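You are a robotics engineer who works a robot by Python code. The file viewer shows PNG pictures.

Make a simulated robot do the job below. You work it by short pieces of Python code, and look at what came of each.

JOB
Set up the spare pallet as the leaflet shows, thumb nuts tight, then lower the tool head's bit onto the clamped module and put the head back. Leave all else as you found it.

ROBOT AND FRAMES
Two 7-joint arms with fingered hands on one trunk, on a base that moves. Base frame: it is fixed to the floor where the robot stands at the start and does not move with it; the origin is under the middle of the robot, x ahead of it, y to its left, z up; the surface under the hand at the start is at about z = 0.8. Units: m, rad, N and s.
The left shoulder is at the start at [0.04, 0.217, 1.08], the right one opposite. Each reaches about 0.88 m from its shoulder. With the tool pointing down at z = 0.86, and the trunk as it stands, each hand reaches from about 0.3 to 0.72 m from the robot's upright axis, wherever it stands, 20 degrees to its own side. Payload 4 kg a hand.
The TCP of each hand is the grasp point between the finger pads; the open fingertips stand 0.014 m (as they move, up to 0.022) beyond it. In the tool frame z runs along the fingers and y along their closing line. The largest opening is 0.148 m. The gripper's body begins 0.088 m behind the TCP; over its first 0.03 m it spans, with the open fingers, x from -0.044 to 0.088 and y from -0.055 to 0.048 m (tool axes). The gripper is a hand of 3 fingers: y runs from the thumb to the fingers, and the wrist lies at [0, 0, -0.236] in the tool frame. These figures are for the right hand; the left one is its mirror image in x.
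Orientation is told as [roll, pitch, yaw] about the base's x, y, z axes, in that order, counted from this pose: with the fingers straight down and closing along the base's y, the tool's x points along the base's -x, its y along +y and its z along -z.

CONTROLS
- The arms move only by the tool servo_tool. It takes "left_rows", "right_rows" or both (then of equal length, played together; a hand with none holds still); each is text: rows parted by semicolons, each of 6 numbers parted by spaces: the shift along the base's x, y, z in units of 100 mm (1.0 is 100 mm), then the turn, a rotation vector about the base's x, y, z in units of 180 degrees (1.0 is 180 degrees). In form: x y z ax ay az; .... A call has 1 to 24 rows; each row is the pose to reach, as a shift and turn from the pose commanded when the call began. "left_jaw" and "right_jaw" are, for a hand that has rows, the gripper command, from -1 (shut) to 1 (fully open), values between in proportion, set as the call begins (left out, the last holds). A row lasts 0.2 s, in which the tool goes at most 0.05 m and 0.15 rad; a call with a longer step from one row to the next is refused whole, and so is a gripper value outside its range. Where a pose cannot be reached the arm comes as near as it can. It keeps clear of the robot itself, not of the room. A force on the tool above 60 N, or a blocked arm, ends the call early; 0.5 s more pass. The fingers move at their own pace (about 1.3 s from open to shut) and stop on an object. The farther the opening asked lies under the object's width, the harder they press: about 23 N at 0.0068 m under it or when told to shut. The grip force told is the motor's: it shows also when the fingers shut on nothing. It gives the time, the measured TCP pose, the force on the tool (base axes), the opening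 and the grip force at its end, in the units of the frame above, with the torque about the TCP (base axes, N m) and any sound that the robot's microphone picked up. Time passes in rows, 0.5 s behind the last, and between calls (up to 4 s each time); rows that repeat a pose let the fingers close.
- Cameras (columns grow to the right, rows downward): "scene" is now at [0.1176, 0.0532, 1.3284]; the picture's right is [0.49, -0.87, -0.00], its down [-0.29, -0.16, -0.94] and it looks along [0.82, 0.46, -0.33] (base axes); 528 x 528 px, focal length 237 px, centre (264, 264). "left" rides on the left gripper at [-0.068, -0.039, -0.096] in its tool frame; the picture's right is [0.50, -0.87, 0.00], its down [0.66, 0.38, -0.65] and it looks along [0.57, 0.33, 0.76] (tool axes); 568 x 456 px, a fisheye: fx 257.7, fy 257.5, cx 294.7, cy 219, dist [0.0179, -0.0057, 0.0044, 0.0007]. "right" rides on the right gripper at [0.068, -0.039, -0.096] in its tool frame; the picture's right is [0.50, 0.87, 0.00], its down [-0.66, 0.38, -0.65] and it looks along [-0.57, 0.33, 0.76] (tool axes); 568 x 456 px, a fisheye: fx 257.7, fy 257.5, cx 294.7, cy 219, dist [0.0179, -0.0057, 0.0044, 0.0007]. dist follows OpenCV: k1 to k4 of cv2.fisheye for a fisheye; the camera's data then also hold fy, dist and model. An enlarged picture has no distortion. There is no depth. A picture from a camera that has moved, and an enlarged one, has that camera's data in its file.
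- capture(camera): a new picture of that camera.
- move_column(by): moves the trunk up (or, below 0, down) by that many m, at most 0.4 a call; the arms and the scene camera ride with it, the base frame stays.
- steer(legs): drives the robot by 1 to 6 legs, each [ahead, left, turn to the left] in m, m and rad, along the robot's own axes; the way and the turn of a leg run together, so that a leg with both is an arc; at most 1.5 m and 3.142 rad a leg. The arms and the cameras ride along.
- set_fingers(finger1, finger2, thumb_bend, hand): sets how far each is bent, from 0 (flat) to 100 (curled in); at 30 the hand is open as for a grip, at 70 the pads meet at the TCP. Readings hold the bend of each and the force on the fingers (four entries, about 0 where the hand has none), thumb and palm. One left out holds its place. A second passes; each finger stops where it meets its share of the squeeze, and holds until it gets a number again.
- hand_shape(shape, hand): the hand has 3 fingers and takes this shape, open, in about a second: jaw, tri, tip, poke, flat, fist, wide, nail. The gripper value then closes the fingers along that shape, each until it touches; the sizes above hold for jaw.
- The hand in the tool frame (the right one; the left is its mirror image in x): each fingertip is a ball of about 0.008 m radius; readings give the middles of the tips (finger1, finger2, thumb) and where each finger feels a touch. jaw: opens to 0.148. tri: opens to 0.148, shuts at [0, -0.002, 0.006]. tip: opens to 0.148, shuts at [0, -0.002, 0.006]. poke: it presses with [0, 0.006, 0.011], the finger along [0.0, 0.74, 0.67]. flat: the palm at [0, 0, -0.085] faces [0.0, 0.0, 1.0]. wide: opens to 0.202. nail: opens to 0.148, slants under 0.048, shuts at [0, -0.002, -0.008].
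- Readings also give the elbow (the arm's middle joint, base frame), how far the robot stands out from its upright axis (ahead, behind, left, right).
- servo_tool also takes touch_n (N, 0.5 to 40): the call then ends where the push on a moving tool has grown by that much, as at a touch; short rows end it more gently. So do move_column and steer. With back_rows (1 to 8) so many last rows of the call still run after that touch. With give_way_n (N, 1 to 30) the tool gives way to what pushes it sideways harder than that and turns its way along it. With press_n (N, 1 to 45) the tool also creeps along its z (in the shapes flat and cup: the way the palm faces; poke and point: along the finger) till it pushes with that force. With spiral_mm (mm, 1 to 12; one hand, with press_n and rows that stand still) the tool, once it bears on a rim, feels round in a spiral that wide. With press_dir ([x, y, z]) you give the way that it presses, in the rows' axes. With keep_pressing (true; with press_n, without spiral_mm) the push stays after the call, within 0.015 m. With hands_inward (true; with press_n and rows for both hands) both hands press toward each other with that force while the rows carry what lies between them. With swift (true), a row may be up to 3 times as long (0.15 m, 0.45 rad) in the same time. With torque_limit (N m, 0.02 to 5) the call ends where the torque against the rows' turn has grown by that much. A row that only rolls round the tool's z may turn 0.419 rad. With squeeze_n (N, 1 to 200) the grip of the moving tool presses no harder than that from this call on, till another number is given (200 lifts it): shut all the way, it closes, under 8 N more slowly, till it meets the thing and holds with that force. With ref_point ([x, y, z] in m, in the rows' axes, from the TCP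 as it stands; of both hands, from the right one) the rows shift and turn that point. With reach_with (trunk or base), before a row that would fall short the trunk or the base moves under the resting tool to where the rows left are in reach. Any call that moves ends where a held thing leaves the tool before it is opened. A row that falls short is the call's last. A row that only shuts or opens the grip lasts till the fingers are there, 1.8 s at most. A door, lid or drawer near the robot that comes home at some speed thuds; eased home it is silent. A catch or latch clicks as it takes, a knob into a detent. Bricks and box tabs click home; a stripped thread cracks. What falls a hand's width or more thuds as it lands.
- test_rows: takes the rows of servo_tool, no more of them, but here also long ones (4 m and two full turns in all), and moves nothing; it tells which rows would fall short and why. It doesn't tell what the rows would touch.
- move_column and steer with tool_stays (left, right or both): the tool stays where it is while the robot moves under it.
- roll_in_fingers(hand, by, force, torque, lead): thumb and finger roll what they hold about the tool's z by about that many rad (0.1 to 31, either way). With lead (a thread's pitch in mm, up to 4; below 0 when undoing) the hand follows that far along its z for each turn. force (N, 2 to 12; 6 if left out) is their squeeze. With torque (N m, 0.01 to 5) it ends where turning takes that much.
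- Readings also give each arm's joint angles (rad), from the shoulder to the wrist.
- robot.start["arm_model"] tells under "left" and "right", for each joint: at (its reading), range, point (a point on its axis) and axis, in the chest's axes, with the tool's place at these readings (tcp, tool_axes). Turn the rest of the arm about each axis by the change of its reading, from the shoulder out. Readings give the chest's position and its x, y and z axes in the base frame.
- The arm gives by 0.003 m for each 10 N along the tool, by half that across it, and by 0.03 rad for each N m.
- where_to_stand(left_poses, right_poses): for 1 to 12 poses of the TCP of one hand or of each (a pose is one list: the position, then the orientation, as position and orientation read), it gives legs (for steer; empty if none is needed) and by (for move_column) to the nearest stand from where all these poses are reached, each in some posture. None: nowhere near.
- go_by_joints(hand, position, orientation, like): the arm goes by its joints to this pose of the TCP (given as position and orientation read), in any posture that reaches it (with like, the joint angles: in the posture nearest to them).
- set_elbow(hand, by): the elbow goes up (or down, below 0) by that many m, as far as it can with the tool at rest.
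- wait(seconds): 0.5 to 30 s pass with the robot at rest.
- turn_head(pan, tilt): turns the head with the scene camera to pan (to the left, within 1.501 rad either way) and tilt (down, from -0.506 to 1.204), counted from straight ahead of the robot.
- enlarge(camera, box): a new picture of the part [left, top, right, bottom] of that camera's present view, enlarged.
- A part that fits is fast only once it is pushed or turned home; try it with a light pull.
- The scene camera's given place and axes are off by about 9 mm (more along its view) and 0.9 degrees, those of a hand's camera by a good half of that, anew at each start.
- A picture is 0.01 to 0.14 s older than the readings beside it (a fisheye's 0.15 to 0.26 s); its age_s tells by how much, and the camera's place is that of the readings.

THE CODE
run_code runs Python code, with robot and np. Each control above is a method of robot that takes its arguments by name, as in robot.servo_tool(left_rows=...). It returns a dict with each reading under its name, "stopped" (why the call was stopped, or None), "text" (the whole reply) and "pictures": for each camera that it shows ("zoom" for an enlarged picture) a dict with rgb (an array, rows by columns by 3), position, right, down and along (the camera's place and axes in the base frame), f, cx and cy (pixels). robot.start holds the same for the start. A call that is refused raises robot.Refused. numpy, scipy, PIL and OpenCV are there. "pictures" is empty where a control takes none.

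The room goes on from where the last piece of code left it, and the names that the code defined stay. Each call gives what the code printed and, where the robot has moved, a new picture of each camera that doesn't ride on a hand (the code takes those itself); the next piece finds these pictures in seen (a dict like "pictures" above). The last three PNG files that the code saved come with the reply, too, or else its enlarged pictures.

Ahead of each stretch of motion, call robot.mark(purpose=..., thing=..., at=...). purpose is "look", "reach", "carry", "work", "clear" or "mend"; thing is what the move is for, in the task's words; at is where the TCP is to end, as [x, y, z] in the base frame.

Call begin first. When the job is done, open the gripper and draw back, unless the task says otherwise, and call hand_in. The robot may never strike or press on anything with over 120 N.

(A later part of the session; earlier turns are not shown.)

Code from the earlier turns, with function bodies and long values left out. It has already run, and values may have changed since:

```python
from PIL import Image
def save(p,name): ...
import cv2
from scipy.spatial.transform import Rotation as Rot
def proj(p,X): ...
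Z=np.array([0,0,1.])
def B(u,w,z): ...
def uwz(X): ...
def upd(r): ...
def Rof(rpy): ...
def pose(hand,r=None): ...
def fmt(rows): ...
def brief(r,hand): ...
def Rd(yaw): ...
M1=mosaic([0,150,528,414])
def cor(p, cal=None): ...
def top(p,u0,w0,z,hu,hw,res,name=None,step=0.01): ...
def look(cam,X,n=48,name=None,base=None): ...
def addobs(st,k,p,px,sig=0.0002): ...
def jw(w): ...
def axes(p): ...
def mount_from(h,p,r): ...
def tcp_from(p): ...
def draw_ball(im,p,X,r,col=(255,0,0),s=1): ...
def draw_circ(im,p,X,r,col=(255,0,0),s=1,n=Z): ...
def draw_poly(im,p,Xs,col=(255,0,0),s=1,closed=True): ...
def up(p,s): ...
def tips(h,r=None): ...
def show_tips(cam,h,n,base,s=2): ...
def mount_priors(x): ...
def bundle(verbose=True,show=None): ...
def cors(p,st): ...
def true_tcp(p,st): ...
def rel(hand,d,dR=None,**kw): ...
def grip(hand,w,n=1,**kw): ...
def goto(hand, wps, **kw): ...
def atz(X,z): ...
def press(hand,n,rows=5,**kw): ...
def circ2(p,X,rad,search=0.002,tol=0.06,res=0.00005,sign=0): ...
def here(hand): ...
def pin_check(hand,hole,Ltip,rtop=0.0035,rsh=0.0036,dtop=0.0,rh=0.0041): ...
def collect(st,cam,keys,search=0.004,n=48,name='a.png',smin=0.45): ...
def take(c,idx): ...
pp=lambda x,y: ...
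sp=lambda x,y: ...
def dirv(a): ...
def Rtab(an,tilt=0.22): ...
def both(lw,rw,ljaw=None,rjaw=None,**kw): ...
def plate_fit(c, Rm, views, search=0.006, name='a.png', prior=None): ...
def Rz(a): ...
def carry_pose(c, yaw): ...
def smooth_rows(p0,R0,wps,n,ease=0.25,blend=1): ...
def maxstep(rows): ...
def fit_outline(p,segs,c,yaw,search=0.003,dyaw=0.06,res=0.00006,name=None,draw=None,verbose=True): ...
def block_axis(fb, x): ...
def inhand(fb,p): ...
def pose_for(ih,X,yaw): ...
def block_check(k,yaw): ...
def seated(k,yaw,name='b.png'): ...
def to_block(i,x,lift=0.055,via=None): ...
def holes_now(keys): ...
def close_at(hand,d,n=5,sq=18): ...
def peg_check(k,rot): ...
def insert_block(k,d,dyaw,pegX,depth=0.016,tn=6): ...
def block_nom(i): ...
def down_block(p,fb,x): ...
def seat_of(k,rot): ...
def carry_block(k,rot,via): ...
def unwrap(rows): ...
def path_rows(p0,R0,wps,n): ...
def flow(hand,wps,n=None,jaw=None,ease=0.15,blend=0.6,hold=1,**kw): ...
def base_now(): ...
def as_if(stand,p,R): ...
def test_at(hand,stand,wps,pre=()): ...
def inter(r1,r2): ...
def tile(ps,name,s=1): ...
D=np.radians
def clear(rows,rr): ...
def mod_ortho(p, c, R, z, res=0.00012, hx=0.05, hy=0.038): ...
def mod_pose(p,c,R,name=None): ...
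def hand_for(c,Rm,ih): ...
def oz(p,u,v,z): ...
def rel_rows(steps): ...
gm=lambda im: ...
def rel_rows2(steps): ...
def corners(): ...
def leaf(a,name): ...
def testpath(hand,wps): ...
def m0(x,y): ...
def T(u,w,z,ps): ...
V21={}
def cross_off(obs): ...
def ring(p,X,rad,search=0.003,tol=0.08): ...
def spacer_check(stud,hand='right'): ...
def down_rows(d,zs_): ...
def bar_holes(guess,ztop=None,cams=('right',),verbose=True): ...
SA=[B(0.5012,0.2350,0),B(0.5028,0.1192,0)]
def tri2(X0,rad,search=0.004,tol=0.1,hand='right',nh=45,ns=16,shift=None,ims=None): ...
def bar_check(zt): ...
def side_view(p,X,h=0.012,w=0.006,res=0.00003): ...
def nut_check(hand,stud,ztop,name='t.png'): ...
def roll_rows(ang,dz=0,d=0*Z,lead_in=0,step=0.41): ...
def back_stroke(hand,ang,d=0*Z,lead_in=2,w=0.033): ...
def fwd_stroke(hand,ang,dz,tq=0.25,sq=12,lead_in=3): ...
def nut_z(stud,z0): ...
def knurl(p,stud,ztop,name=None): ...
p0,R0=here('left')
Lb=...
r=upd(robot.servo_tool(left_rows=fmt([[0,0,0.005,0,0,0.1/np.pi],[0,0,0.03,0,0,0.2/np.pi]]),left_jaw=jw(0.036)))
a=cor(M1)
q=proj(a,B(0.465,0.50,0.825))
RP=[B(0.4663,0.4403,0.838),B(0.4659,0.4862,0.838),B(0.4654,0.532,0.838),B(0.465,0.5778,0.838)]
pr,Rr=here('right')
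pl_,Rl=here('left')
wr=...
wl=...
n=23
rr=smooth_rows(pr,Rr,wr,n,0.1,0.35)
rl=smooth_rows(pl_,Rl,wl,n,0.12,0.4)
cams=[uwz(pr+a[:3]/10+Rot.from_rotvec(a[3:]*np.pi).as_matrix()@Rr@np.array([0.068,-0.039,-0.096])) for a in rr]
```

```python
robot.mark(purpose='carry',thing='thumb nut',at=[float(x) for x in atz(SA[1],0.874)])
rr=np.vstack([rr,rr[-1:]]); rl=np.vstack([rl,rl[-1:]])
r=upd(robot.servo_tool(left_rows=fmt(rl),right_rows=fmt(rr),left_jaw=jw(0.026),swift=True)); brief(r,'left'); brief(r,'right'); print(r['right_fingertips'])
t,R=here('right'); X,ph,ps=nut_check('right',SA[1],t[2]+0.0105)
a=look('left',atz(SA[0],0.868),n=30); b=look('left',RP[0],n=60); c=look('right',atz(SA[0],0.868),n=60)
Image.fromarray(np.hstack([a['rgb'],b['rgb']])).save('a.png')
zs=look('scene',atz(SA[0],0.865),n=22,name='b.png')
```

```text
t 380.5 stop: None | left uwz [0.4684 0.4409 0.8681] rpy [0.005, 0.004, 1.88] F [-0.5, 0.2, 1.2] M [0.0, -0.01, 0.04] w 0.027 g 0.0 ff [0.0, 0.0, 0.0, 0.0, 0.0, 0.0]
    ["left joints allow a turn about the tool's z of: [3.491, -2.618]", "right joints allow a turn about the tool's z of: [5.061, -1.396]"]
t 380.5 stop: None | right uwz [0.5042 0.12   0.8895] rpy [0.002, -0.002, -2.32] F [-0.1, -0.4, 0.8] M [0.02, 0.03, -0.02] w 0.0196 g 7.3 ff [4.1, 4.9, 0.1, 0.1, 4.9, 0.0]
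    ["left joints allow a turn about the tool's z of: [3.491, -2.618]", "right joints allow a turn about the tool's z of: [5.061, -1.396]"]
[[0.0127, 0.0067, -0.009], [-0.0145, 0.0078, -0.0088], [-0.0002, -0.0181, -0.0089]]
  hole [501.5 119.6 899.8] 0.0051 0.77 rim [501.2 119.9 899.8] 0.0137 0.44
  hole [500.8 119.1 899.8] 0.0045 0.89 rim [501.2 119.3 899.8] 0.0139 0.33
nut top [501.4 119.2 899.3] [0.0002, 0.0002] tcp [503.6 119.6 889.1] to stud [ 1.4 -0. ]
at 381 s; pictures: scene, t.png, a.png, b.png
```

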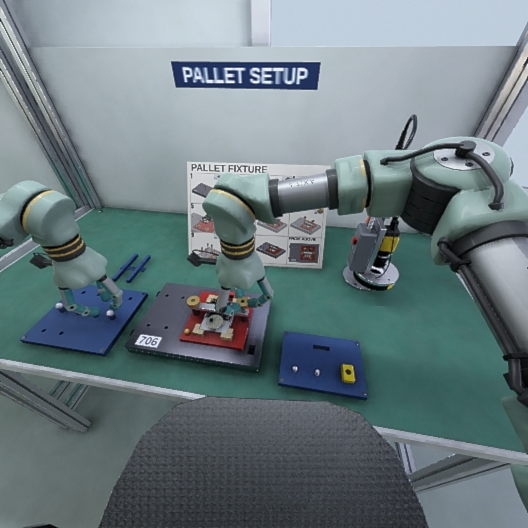

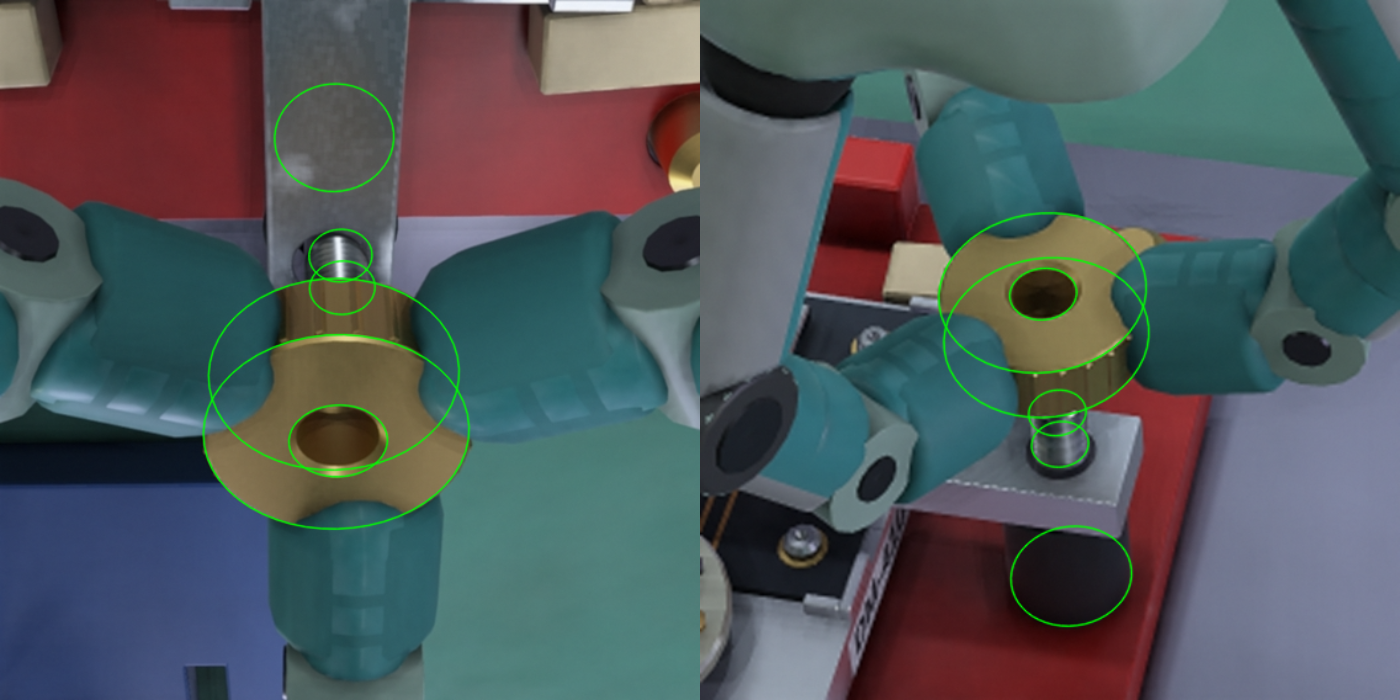

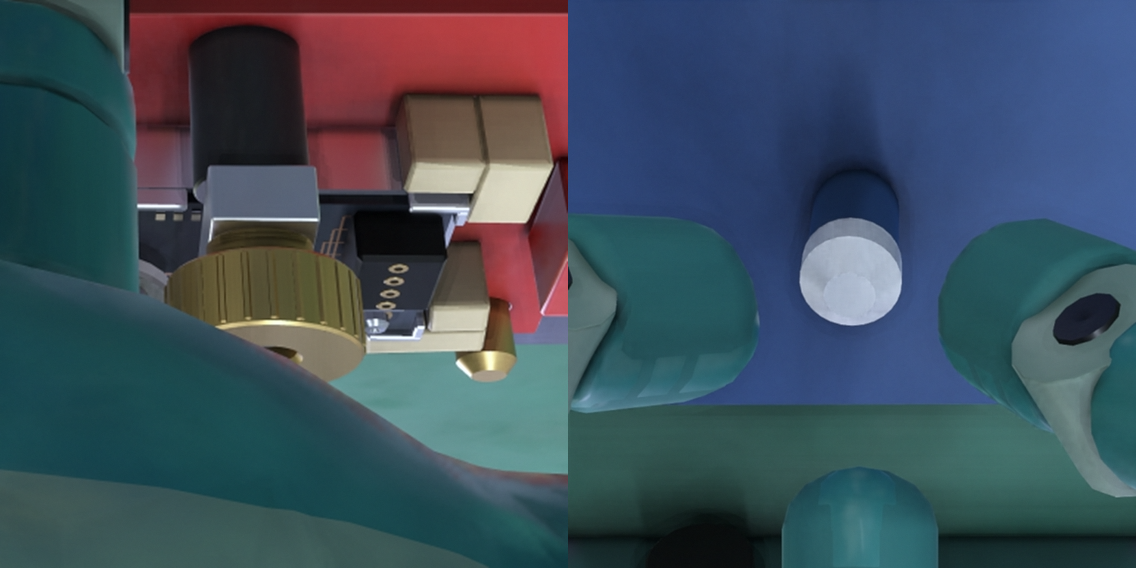

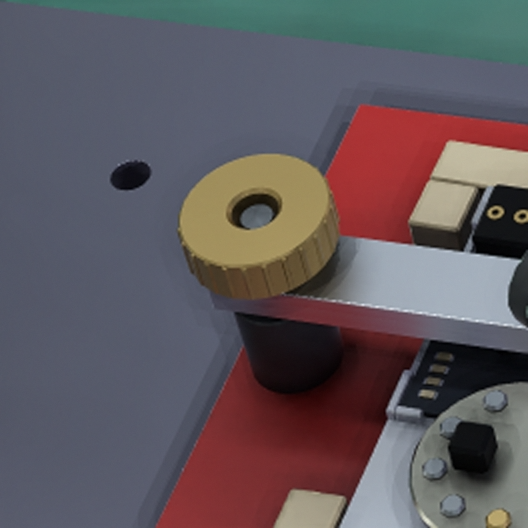

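```python
a=look('left',atz(SA[0],0.867),n=12,name='a.png')
r=upd(robot.servo_tool(right_rows=down_rows(B(0.0012,0,0),[-0.002,-0.005,-0.006,-0.006]))); brief(r,'right'); print(r['right_fingertips'],r.get('right_touch'))
t,R=here('right'); X,ph,ps=nut_check('right',SA[1],t[2]+0.010)
```

```text
t 381.4 stop: None | right uwz [0.5049 0.1196 0.8827] rpy [0.003, -0.002, -2.318] F [0.3, 0.6, -0.5] M [-0.01, 0.03, 0.0] w 0.0196 g 7.3 ff [4.1, 5.0, 0.0, 0.0, 4.9, 0.0]
    ["right joints allow a turn about the tool's z of: [5.061, -1.396]"]
[[0.0127, 0.0067, -0.009], [-0.0145, 0.0078, -0.0088], [-0.0002, -0.0181, -0.0089]] [[0.01, 0.0056, -0.0088], [-0.0126, 0.0072, -0.0093], [0.0, -0.0157, -0.0092]]
  hole [501.7 119.7 893.3] 0.0045 0.84 rim [501.6 119.2 893.3] 0.0139 0.44
  hole [502.4 119.3 893.3] 0.0045 0.89 rim [502.9 119.5 893.3] 0.0139 0.3
nut top [502.  119.4 893.3] [0.0003, 0.0003] tcp [503.9 120.1 883.8] to stud [ 0.8 -0.2]
at 381 s; pictures: scene, a.png, t.png
```

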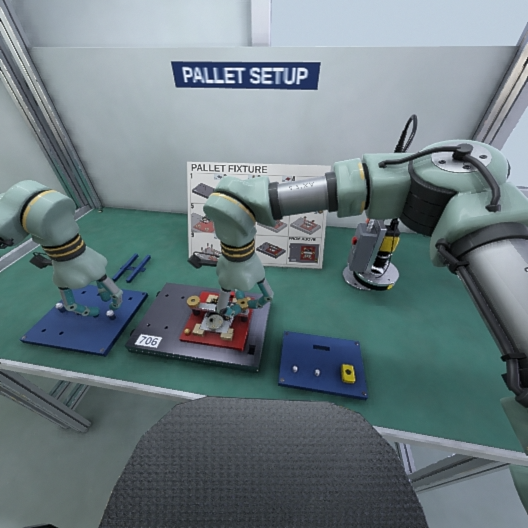

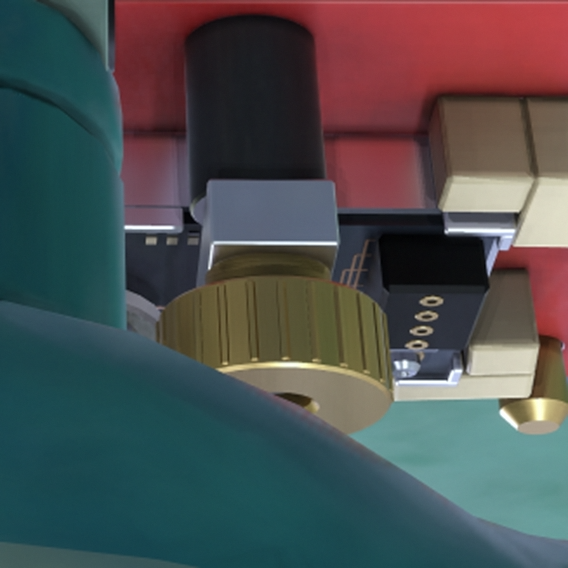

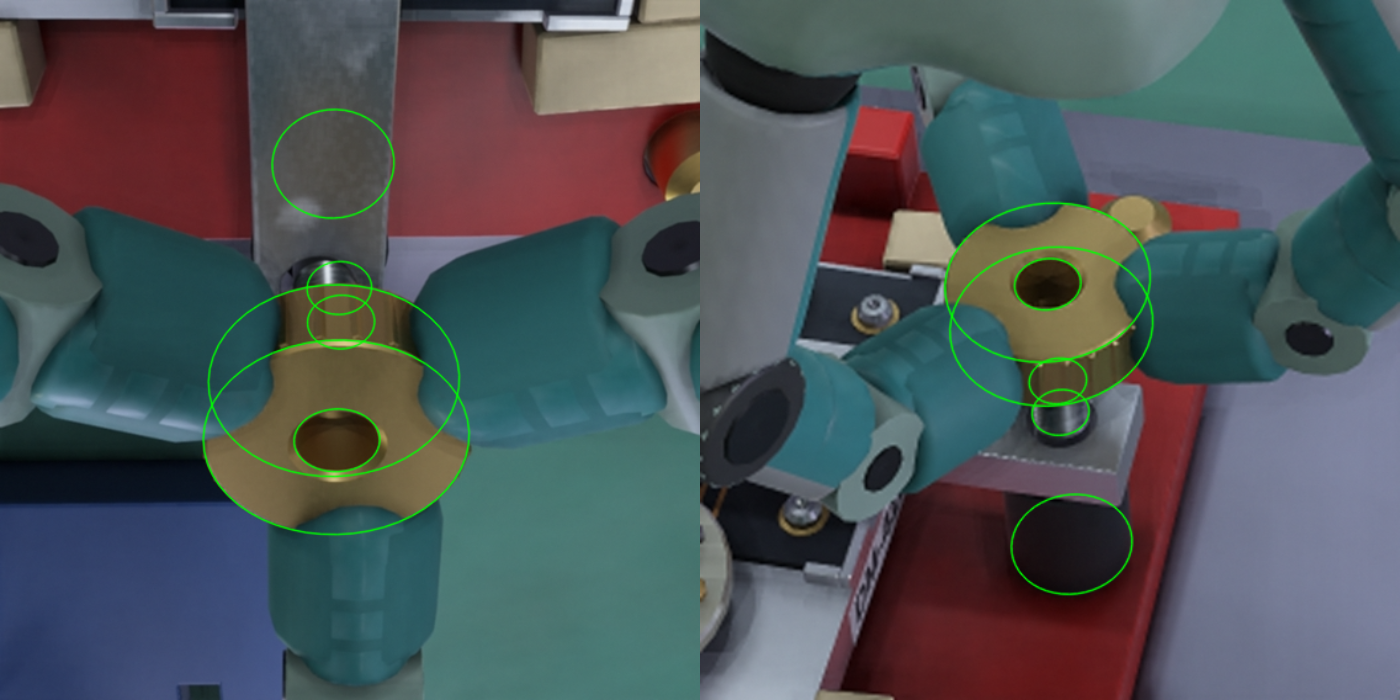

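```python
r=upd(robot.servo_tool(right_rows=down_rows(B(0.0001,-0.0002,0),[-0.002,-0.004,-0.006,-0.008,-0.010,-0.012]),touch_n=4)); brief(r,'right')
t,R=here('right'); X,ph,ps=nut_check('right',SA[1],t[2]+0.010)
```

```text
t 383.4 stop: stopped in row 6 (right hand): the force on the tool changed by as much as was asked; the commanded pose now lies on the row's line, as far along as the tool got | right uwz [0.5044 0.1177 0.8749] rpy [0.002, -0.002, -2.318] F [-1.0, 0.7, -1.0] M [0.0, -0.01, -0.01] w 0.0202 g 9.7 ff [6.3, 7.5, 0.0, 0.0, 8.5, 0.1]
    ["right joints allow a turn about the tool's z of: [5.061, -1.571]", "stopped in row 6 (right hand): the force on the tool changed by as much as was asked; the commanded pose now lies on the row's line, as far along as the tool got"]
  hole [501.5 119.2 884.4] 0.0045 0.88 rim [501.5 118.2 884.4] 0.0137 0.44
  hole [501.9 118.9 884.4] 0.0045 0.88 rim [502.4 119.4 884.4] 0.0142 0.35
nut top [501.7 119.  884.4] [0.0002, 0.0002] tcp [504.3 119.1 873.9] to stud [1.1 0.2]
at 383 s; pictures: scene, t.png
```

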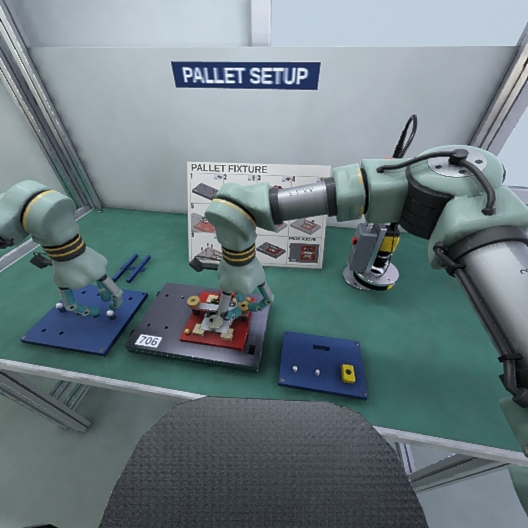

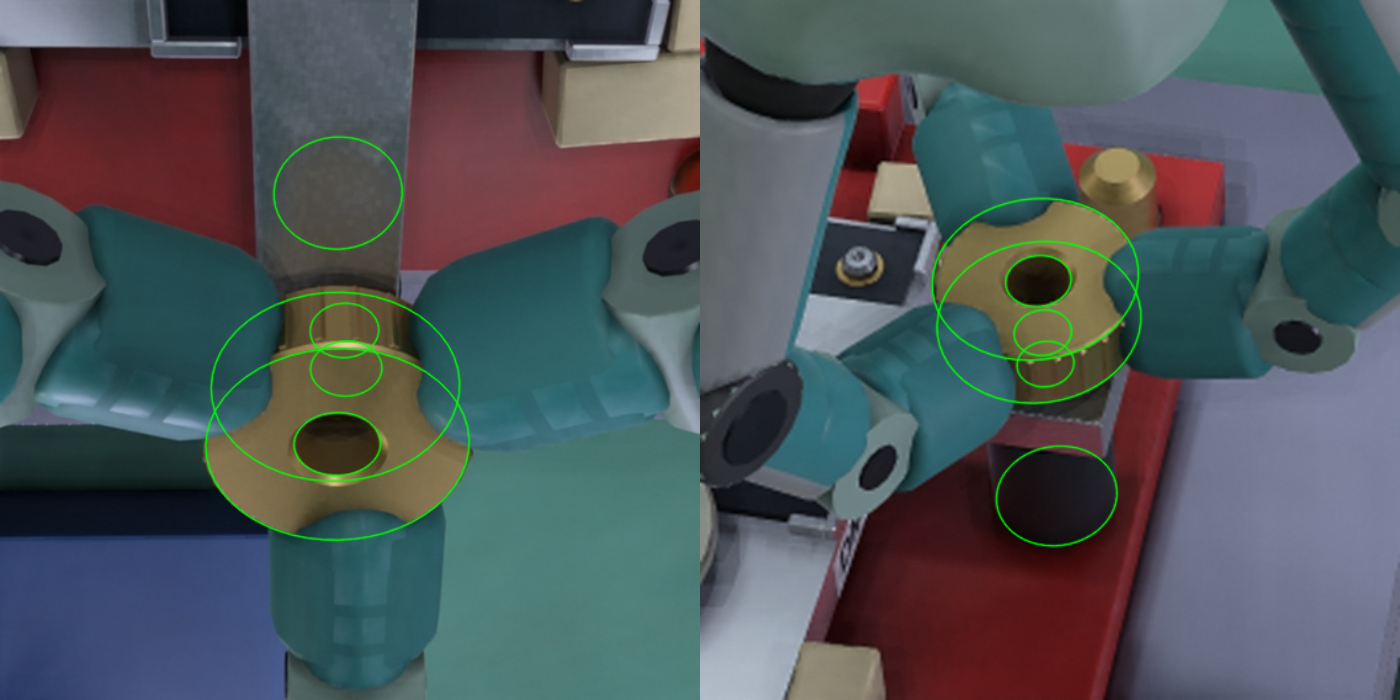

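```python
robot.mark(purpose='work',thing='thumb nut',at=[float(x) for x in atz(SA[1],0.868)])
e=B(-0.0023,-0.0001,0); rows=[[0]*6]
for row in roll_rows(4.7):
    Rr_=Rot.from_rotvec(np.array(row[3:])*np.pi).as_matrix(); rows.append(list((e-Rr_@e)*10)+row[3:])
try:
    r=upd(robot.servo_tool(right_rows=fmt(rows),press_n=4,torque_limit=0.25)); brief(r,'right'); print(r['right_joint angles'],r['right_fingertips'])
    t,R=here('right'); X,ph,ps=nut_check('right',SA[1],t[2]+0.010); z2,ps=nut_z(SA[1],0.883)
except robot.Refused as ex: print('refused',ex)
```

```text
t 387.2 stop: None | right uwz [0.5017 0.1206 0.8732] rpy [-0.004, -0.004, -0.734] F [-1.7, 0.7, 3.4] M [-0.02, -0.02, 0.04] w 0.0206 g 9.8 ff [7.0, 8.1, 0.1, 0.0, 9.0, 0.0]
    ["right joints allow a turn about the tool's z of: [0.349, -6.283]"]
[1.538, 0.072, -1.421, 1.649, -2.337, 2.14, 3.044] [[0.0126, 0.0062, -0.0095], [-0.013, 0.0083, -0.0096], [-0.0004, -0.0173, -0.009]]
  hole [501.1 118.7 882.9] 0.0045 0.92 rim [501.5 118.8 882.9] 0.0139 0.41
  hole [502.4 119.  882.9] 0.0045 0.9 rim [502.9 119.1 882.9] 0.0139 0.38
nut top [503.  119.  881.4] [0.0005, 0.0005] tcp [500.5 120.7 872.5] to stud [-0.2  0.2]
   nut top z 882.9 (fit 0.42)
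at 387 s; pictures: scene, t.png
```

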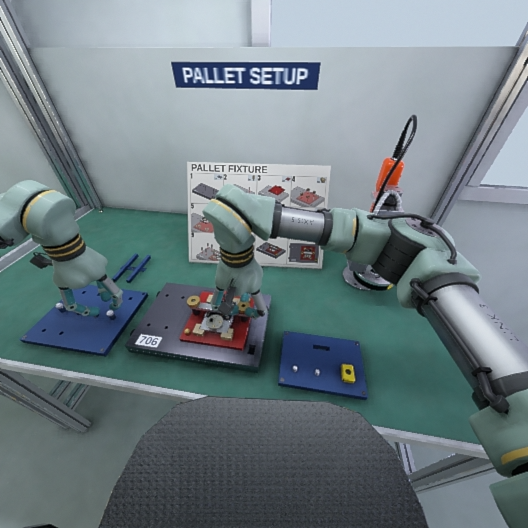

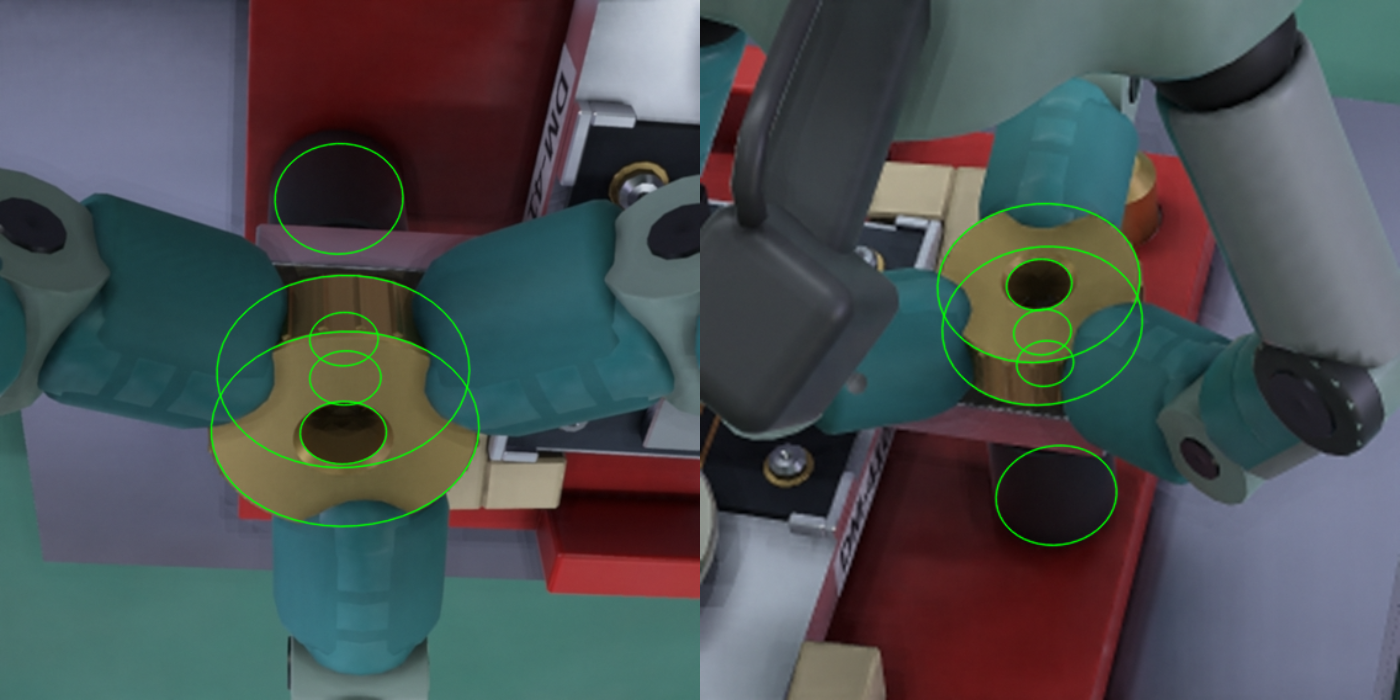

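```python
p0,R0=pose('right'); d=(B(0.5022,0.1184,0)-p0)*[1,1,0]+Z*(-0.0005)
r=back_stroke('right',5.5,d,lead_in=2,w=0.034); print(r['right_fingertips'],r['right_joint angles'])
z2,ps=nut_z(SA[1],0.883); t,R=here('right'); X,ph,ps=nut_check('right',SA[1],z2)
r=fwd_stroke('right',5.4,-0.001,tq=0.2); print(r['right_fingertips'])
z2,ps=nut_z(SA[1],z2-0.001); save(ps,'b.png')
```

```text
t 391.9 stop: None | right uwz [0.503  0.1177 0.8709] rpy [-0.004, -0.003, -1.512] F [0.6, -0.4, 0.1] M [-0.03, 0.03, 0.02] w 0.0327 g 0.2 ff [0.1, 0.0, 0.0, 0.1, 0.0, 0.1]
    ["right joints allow a turn about the tool's z of: [5.76, -0.698]"]
[[0.0223, 0.0127, -0.009], [-0.0215, 0.0121, -0.0098], [0.0001, -0.0248, -0.0085]] [1.883, 0.054, -1.868, 1.655, -1.716, 1.522, -2.229]
   nut top z 883.4 (fit 0.34)
  hole [501.7 117.6 883.4] 0.0045 0.91 rim [502.3 117.1 883.4] 0.0137 0.89
  hole [502.3 114.  883.4] 0.0057 0.16 rim [503.1 114.6 883.4] 0.0142 0.06
nut top [505.  114.9 879.4] [0.0003, 0.0003] tcp [501.7 118.  870.1] to stud [-2.2  4.3]
t 396.7 stop: None | right uwz [0.5019 0.119  0.8697] rpy [0.0, -0.003, -0.634] F [-3.2, 1.2, -0.4] M [0.04, -0.03, 0.05] w 0.0239 g 11.8 ff [10.2, 8.0, 0.0, 0.0, 8.3, 0.0]
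    ["right joints allow a turn about the tool's z of: [0.349, -6.109]"]
   j [1.522, 0.082, -1.424, 1.662, -2.346, 2.126, 2.955] [[0.0122, 0.0083, -0.008], [-0.0111, 0.009, -0.009], [-0.0001, -0.0131, -0.0087]]
[[0.0157, 0.0108, -0.0085], [-0.0165, 0.0114, -0.0083], [0.0002, -0.0189, -0.0097]]
   nut top z 881.7 (fit 0.58)
at 397 s; pictures: scene, t.png, b.png
```

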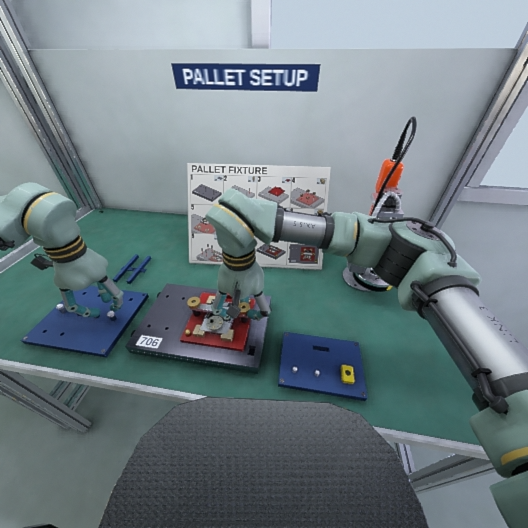

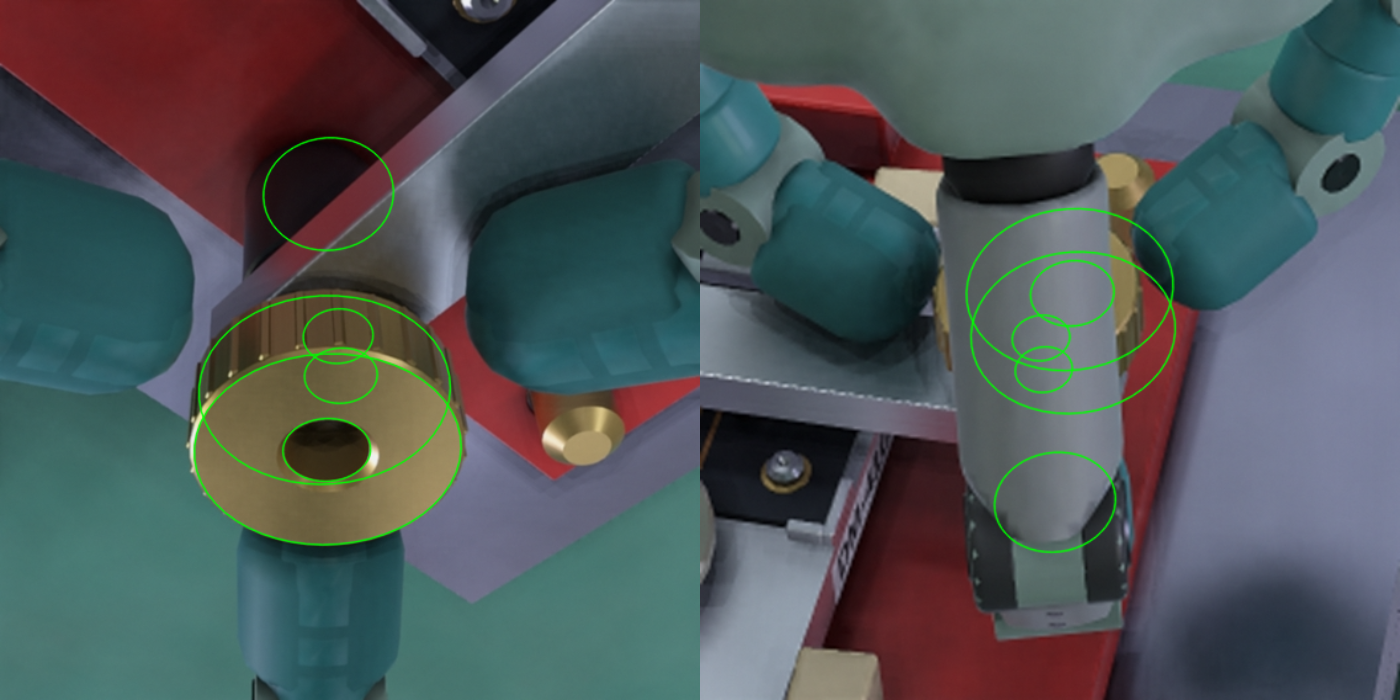

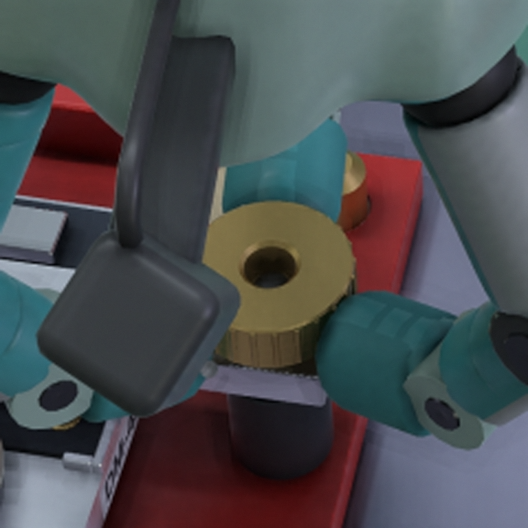

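```python
for k in range(4):
    r=back_stroke('right',5.4,lead_in=2,w=0.033)
    t,R=here('right'); dz=float(np.clip(0.8683-t[2],-0.001,0))
    r=fwd_stroke('right',5.4,dz,tq=0.2)
    z2,ps=nut_z(SA[1],z2-0.001)
    if r['stopped'] or r['right_gripper_width']<0.019: break
save(ps,'b.png'); Rb_=look('right',atz(SA[1],0.875),n=60,name='a.png'); k=knurl(cor(Rb_),SA[1],0.879)
```

```text
t 401.3 stop: None | right uwz [0.5027 0.1175 0.8711] rpy [-0.001, -0.004, -1.513] F [-0.8, -0.2, 0.6] M [-0.03, -0.01, -0.02] w 0.0327 g 0.1 ff [0.0, 0.1, 0.0, 0.0, 0.1, 0.0]
    ["right joints allow a turn about the tool's z of: [5.76, -0.698]"]
t 405.7 stop: None | right uwz [0.5023 0.1195 0.8687] rpy [0.001, -0.004, -0.639] F [2.7, 1.6, -0.3] M [-0.05, 0.05, 0.02] w 0.0239 g 10.6 ff [8.2, 7.0, 0.1, 0.0, 7.6, 0.1]
    ["right joints allow a turn about the tool's z of: [0.349, -6.109]"]
   j [1.564, 0.084, -1.445, 1.66, -2.29, 2.096, 2.972] [[0.0125, 0.0056, -0.009], [-0.011, 0.0058, -0.009], [0.0009, -0.0143, -0.0094]]
   nut top z 880.8 (fit 0.58)
t 410.2 stop: None | right uwz [0.5021 0.1196 0.8682] rpy [-0.002, -0.002, -1.508] F [0.5, -0.1, -0.1] M [-0.04, 0.02, -0.01] w 0.0324 g 0.0 ff [0.0, 0.0, 0.0, 0.0, 0.0, 0.1]
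    ["right joints allow a turn about the tool's z of: [5.76, -0.698]"]
t 414.6 stop: None | right uwz [0.502  0.1176 0.8679] rpy [-0.004, 0.0, -0.636] F [-0.9, 1.9, -0.2] M [-0.04, -0.01, 0.01] w 0.0194 g 12.2 ff [9.5, 8.7, 0.0, 0.0, 7.6, 0.0]
    ["right joints allow a turn about the tool's z of: [0.349, -6.109]"]
   j [1.56, 0.084, -1.454, 1.656, -2.283, 2.084, 2.978] [[0.0124, 0.0078, -0.0081], [-0.0129, 0.0055, -0.0084], [0.0002, -0.0134, -0.0093]]
   nut top z 879.6 (fit 0.51)
t 419.3 stop: None | right uwz [0.503  0.1178 0.8686] rpy [-0.004, -0.007, -1.516] F [0.1, 0.3, 0.9] M [0.03, 0.02, 0.05] w 0.0325 g 0.1 ff [0.0, 0.0, 0.0, 0.0, 0.0, 0.0]
    ["right joints allow a turn about the tool's z of: [5.76, -0.698]"]
t 423.8 stop: None | right uwz [0.5015 0.1182 0.8676] rpy [-0.006, -0.003, -0.636] F [-2.3, 0.6, -0.4] M [-0.04, 0.01, 0.16] w 0.0191 g 11.6 ff [9.6, 9.0, 0.0, 0.0, 7.6, 0.0]
    ["right joints allow a turn about the tool's z of: [0.349, -6.109]"]
   j [1.573, 0.082, -1.461, 1.658, -2.267, 2.075, 2.985] [[0.013, 0.0049, -0.0094], [-0.0097, 0.0087, -0.0089], [0.0001, -0.0136, -0.0093]]
   nut top z 878.9 (fit 0.45)
t 428.6 stop: None | right uwz [0.5029 0.118  0.8704] rpy [-0.001, -0.004, -1.518] F [-0.1, -0.3, 0.4] M [0.02, -0.01, -0.02] w 0.0328 g 0.1 ff [0.0, 0.0, 0.1, 0.0, 0.0, 0.0]
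    ["right joints allow a turn about the tool's z of: [5.76, -0.698]"]
t 431.0 stop: stopped in row 8 (right hand): the torque grew by the amount asked; the commanded pose is now the measured one | right uwz [0.5042 0.1167 0.8697] rpy [0.0, -0.005, -2.792] F [3.8, -2.4, -0.3] M [0.04, 0.06, 0.07] w 0.0234 g 11.7 ff [3.5, 14.0, 0.1, 0.1, 12.5, 0.1]
    ["right joints allow a turn about the tool's z of: [4.538, -1.92]", 'stopped in row 8 (right hand): the torque grew by the amount asked; the commanded pose is now the measured one']
   j [1.854, 0.066, -1.819, 1.644, -1.768, 1.588, -0.976] [[0.0078, 0.0049, -0.0099], [-0.0099, 0.0091, -0.0093], [-0.0019, -0.0171, -0.0079]]
   nut top z 878.8 (fit 0.75)
knurl N 23 phase 14.4 deg r 0.0139 cam az 65
at 431 s; pictures: scene, b.png, a.png
```

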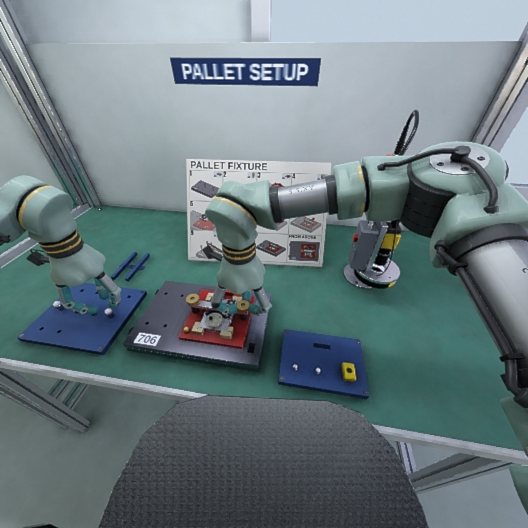

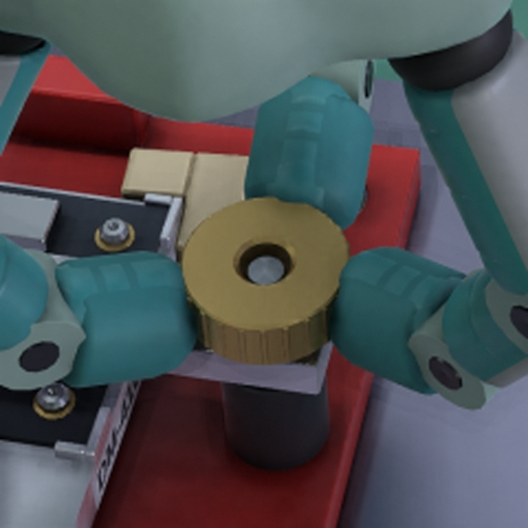

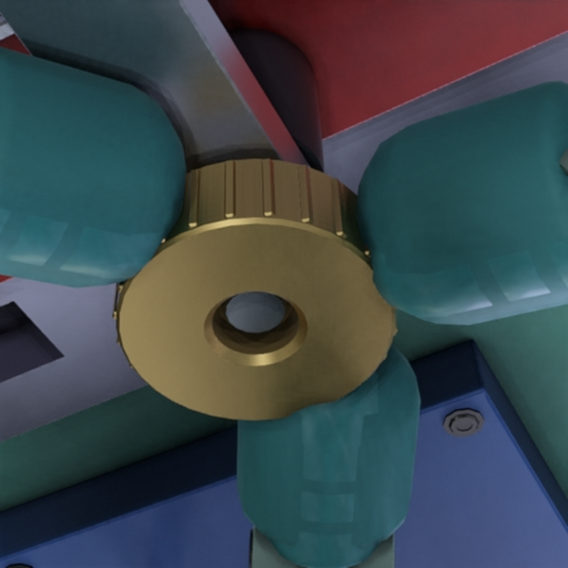

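```python
p0,R0=pose('right'); d=B(0.5024,0.1184,0.866)-p0
rows=[[0]*6]*2+[list((d*[1,1,0])*10)+[0,0,0.3/np.pi],list((d*[1,1,0.3])*10)+[0,0,0.62/np.pi],list(d*10)+[0,0,0.75/np.pi]]
r=upd(robot.servo_tool(right_rows=fmt(rows),right_jaw=jw(0.033))); brief(r,'right')
k=knurl(cor(look('right',atz(SA[1],0.875),n=60)),SA[1],0.879)
r=upd(robot.servo_tool(right_rows=fmt([[0]*6]*4+[[0,0,0,0,0,-a/np.pi] for a in (0.1,0.2,0.3,0.36)]),right_jaw=-1,squeeze_n=22,torque_limit=0.4)); brief(r,'right'); print(r.get('right_touch'))
Rb_=look('right',atz(SA[1],0.875),n=60,name='a.png'); k=knurl(cor(Rb_),SA[1],0.879)
```

```text
Traceback (most recent call last):
  File "code207", line 3, in <module>
    r=upd(robot.servo_tool(right_rows=fmt(rows),right_jaw=jw(0.033))); brief(r,'right')
          ~~~~~~~~~~~~~~~~^^^^^^^^^^^^^^^^^^^^^^^^^^^^^^^^^^^^^^^^^^
Refused: row 3 steps farther than a row can; nothing moved
at 431 s; pictures: scene
```

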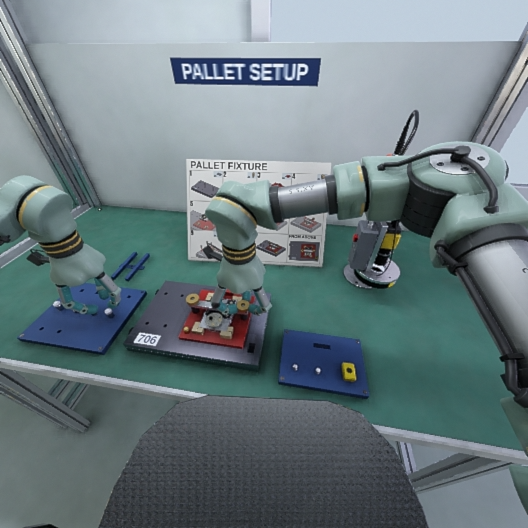

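```python
rows=[[0]*6,list((d*[1,1,0])*10)+[0,0,0.05/np.pi],list((d*[1,1,0])*10)+[0,0,0.35/np.pi],list((d*[1,1,0])*10)+[0,0,0.65/np.pi],list(d*10)+[0,0,0.75/np.pi]]
r=upd(robot.servo_tool(right_rows=fmt(rows),right_jaw=jw(0.033))); brief(r,'right')
k=knurl(cor(look('right',atz(SA[1],0.875),n=60)),SA[1],0.879)
r=upd(robot.servo_tool(right_rows=fmt([[0]*6]*4+[[0,0,0,0,0,-a/np.pi] for a in (0.1,0.2,0.3,0.36)]),right_jaw=-1,squeeze_n=22,torque_limit=0.4)); brief(r,'right'); print(r.get('right_touch'))
Rb_=look('right',atz(SA[1],0.875),n=60,name='a.png'); k=knurl(cor(Rb_),SA[1],0.879)
```

```text
t 433.1 stop: None | right uwz [0.5019 0.1199 0.8644] rpy [-0.001, -0.005, -2.043] F [-0.4, -0.2, 0.3] M [-0.01, -0.01, 0.01] w 0.0326 g 0.0 ff [0.0, 0.1, 0.1, 0.0, 0.0, 0.0]
    ["right joints allow a turn about the tool's z of: [5.236, -1.222]"]
knurl N 24 phase 13.4 deg r 0.0137 cam az 109
t 435.5 stop: None | right uwz [0.5038 0.1204 0.8649] rpy [0.001, -0.007, -2.403] F [6.2, 2.7, 1.4] M [-0.02, 0.09, -0.01] w 0.0168 g 22.3 ff [15.6, 19.4, 0.1, 0.0, 17.2, 0.0]
    ["right joints allow a turn about the tool's z of: [4.887, -1.571]"]
[[0.0106, 0.0003, -0.0124], [-0.009, 0.0125, -0.0112], [-0.0003, -0.0132, -0.0099]]
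knurl N 20 phase 8.6 deg r 0.0137 cam az 88
at 435 s; pictures: scene, a.png
```

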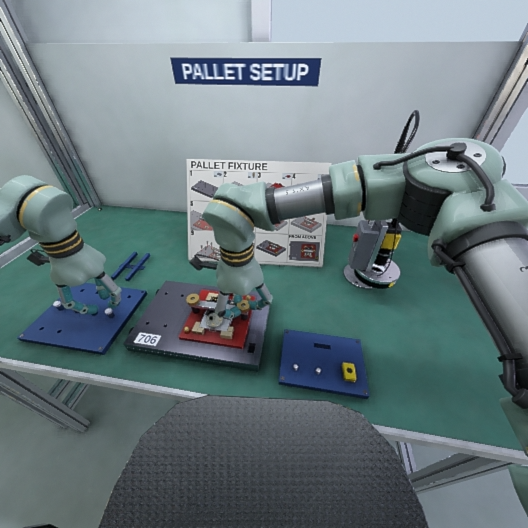

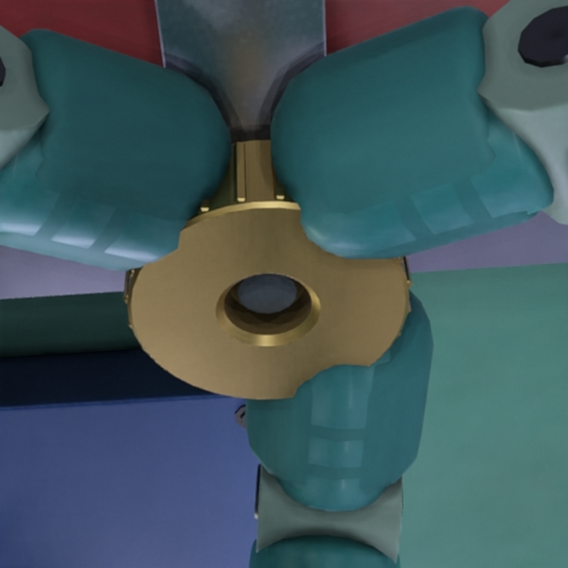

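```python
robot.mark(purpose='mend',thing='thumb nut',at=[float(x) for x in atz(SA[1],0.879)])
rows=[[0]*6,[0,0,0.02,0,0,0],[0,0,0.10,0,0,0.12/np.pi],[0,0,0.19,0,0,0.24/np.pi],[0,0,0.22,0,0,0.36/np.pi]]
r=upd(robot.servo_tool(right_rows=fmt(rows),right_jaw=jw(0.042))); brief(r,'right')
k=knurl(cor(look('right',atz(SA[1],0.875),n=60)),SA[1],0.879)
r=upd(robot.hand_shape(shape='tip',hand='right')); brief(r,'right')
p0,R0=pose('right'); d=B(0.5022,0.1192,0.8795)-p0
r=upd(robot.servo_tool(right_rows=fmt([list(d*s*10)+[0,0,0] for s in (0,0,0,0.3,0.7,1)]),right_jaw=jw(0.034))); brief(r,'right'); print(r['right_fingertips'])
Rb_=look('right',atz(SA[1],0.875),n=60,name='a.png'); k=knurl(cor(Rb_),SA[1],0.879)
t,R=tcp_from(Rb_); a=circ2(cor(Rb_),atz(SA[1],0.879),0.0137,search=0.003,tol=0.04); print((uwz(a['X']-t)*1e3).round(1),a['r'])
```

```text
t 438.8 stop: None | right uwz [0.5026 0.1219 0.8868] rpy [-0.001, -0.004, -2.041] F [-0.6, -0.6, 0.7] M [-0.01, -0.02, 0.02] w 0.0415 g 0.0 ff [0.0, 0.1, 0.0, 0.0, 0.0, 0.0]
    ["right joints allow a turn about the tool's z of: [5.236, -1.222]"]
knurl N 24 phase 12.9 deg r 0.0137 cam az 109
t 439.7 stop: None | right uwz [0.5026 0.1217 0.8867] rpy [0.001, -0.004, -2.043] F [-0.9, 0.5, -0.5] M [0.0, -0.01, 0.03] w 0.1402 g 0.0 ff [0.0, 0.1, 0.1, 0.0, 0.0, 0.0]
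t 443.4 stop: None | right uwz [0.5014 0.1179 0.8796] rpy [-0.001, -0.004, -2.043] F [-1.2, -0.4, 0.4] M [-0.01, -0.01, -0.03] w 0.0343 g 0.0 ff [0.0, 0.0, 0.1, 0.0, 0.2, 0.0]
    ["right joints allow a turn about the tool's z of: [5.236, -1.222]"]
[[0.0219, 0.0116, 0.006], [-0.0216, 0.0127, 0.0062], [-0.0005, -0.0253, 0.0061]]
knurl N 24 phase 13.1 deg r 0.0135 cam az 109
[-0.7 -0.4  0.3] 0.013517333333333336
at 443 s; pictures: scene, a.png
```

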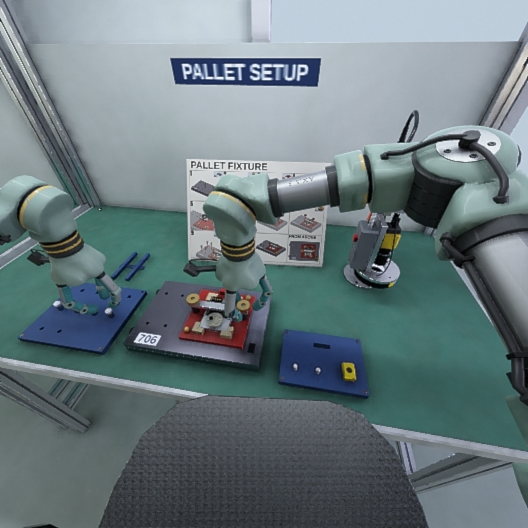

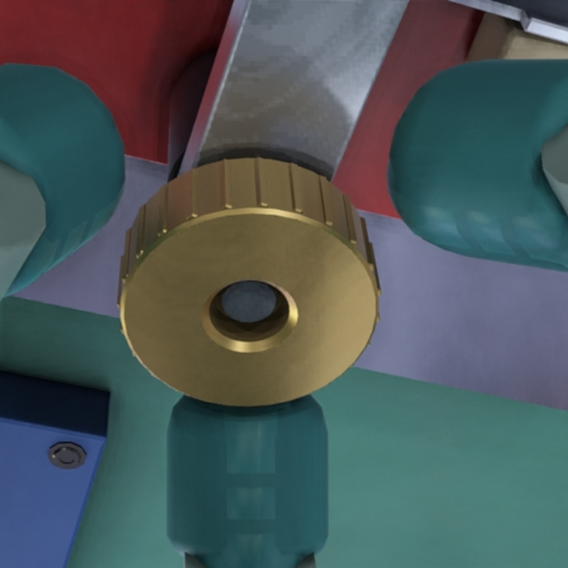

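```python
robot.mark(purpose='work',thing='thumb nut',at=[float(x) for x in atz(SA[1],0.879)])
d=B(-0.0004,-0.0003,-0.0008)
r=upd(robot.servo_tool(right_rows=fmt([list(d*10)+[0,0,0]]*4+[list(d*10)+[0,0,-a/np.pi] for a in (0.09,0.18,0.27,0.36,0.44)]),right_jaw=-1,squeeze_n=20,torque_limit=0.38)); brief(r,'right'); print(r.get('right_touch'))
Rb_=look('right',atz(SA[1],0.875),n=60,name='a.png'); k=knurl(cor(Rb_),SA[1],0.879)
```

```text
t 445.9 stop: None | right uwz [0.5011 0.1195 0.8795] rpy [-0.003, -0.002, -2.478] F [1.1, 5.3, 0.1] M [0.0, -0.09, -0.07] w 0.0206 g 20.3 ff [15.9, 16.9, 0.0, 0.0, 15.3, 0.0]
    ["right joints allow a turn about the tool's z of: [4.887, -1.571]"]
[[0.0127, 0.0003, 0.0027], [-0.0106, 0.0096, 0.0034], [0.0001, -0.0129, 0.0038]]
knurl N 35 phase 4.2 deg r 0.014 cam az 85
at 446 s; pictures: scene, a.png
```

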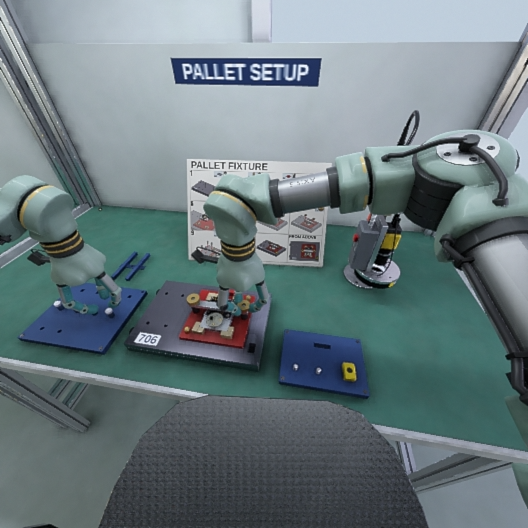

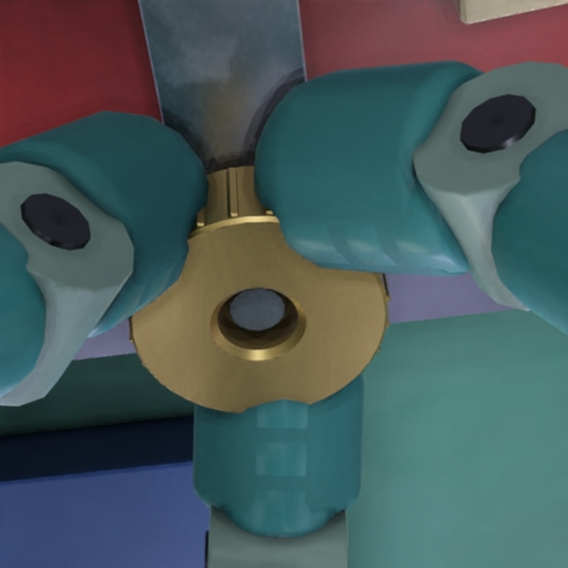

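```python
robot.mark(purpose='mend',thing='thumb nut',at=[float(x) for x in atz(SA[1],0.877)])
rows=[[0]*6]*2+[list(B(0.0003,0,-0.0005)*10)+[0,0,0.14/np.pi],list(B(0.0006,0,-0.001)*10)+[0,0,0.28/np.pi],list(B(0.0006,0,-0.002)*10)+[0,0,0.42/np.pi]]
r=upd(robot.servo_tool(right_rows=fmt(rows),right_jaw=jw(0.034))); brief(r,'right')
Rb_=look('right',atz(SA[1],0.875),n=60); k=knurl(cor(Rb_),SA[1],0.879)
t,R=tcp_from(Rb_); a=circ2(cor(Rb_),atz(SA[1],0.879),0.0137,search=0.003,tol=0.04); print((uwz(a['X']-t)*1e3).round(1),a['r'])
r=close_at('right',0*Z,n=4,sq=20); print(r['right_fingertips'])
Rb_=look('right',atz(SA[1],0.875),n=60,name='a.png'); k=knurl(cor(Rb_),SA[1],0.879)
```

```text
t 449.2 stop: None | right uwz [0.5024 0.1186 0.8765] rpy [0.002, -0.004, -2.062] F [0.2, 0.6, 0.5] M [0.03, -0.04, -0.01] w 0.0331 g 0.0 ff [0.0, 0.0, 0.0, 0.0, 0.0, 0.0]
    ["right joints allow a turn about the tool's z of: [5.236, -1.222]"]
knurl N 24 phase 2.4 deg r 0.0137 cam az 109
[-0.1 -0.5  2.3] 0.0137
t 451.0 stop: None | right uwz [0.5009 0.1148 0.8703] rpy [0.004, -0.02, -2.063] F [-2.0, -8.4, -11.1] M [-0.25, 0.66, 0.15] w 0.0148 g 19.7 ff [0.1, 0.0, 0.0, 0.1, 0.0, 0.0]
    ["right joints allow a turn about the tool's z of: [5.236, -1.222]"]
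None
[[0.0042, 0.0123, 0.0045], [-0.0107, -0.0013, 0.0042], [0.0003, -0.0149, 0.003]]
knurl N 24 phase 11.3 deg r 0.0135 cam az 109
at 451 s; pictures: scene, a.png
```

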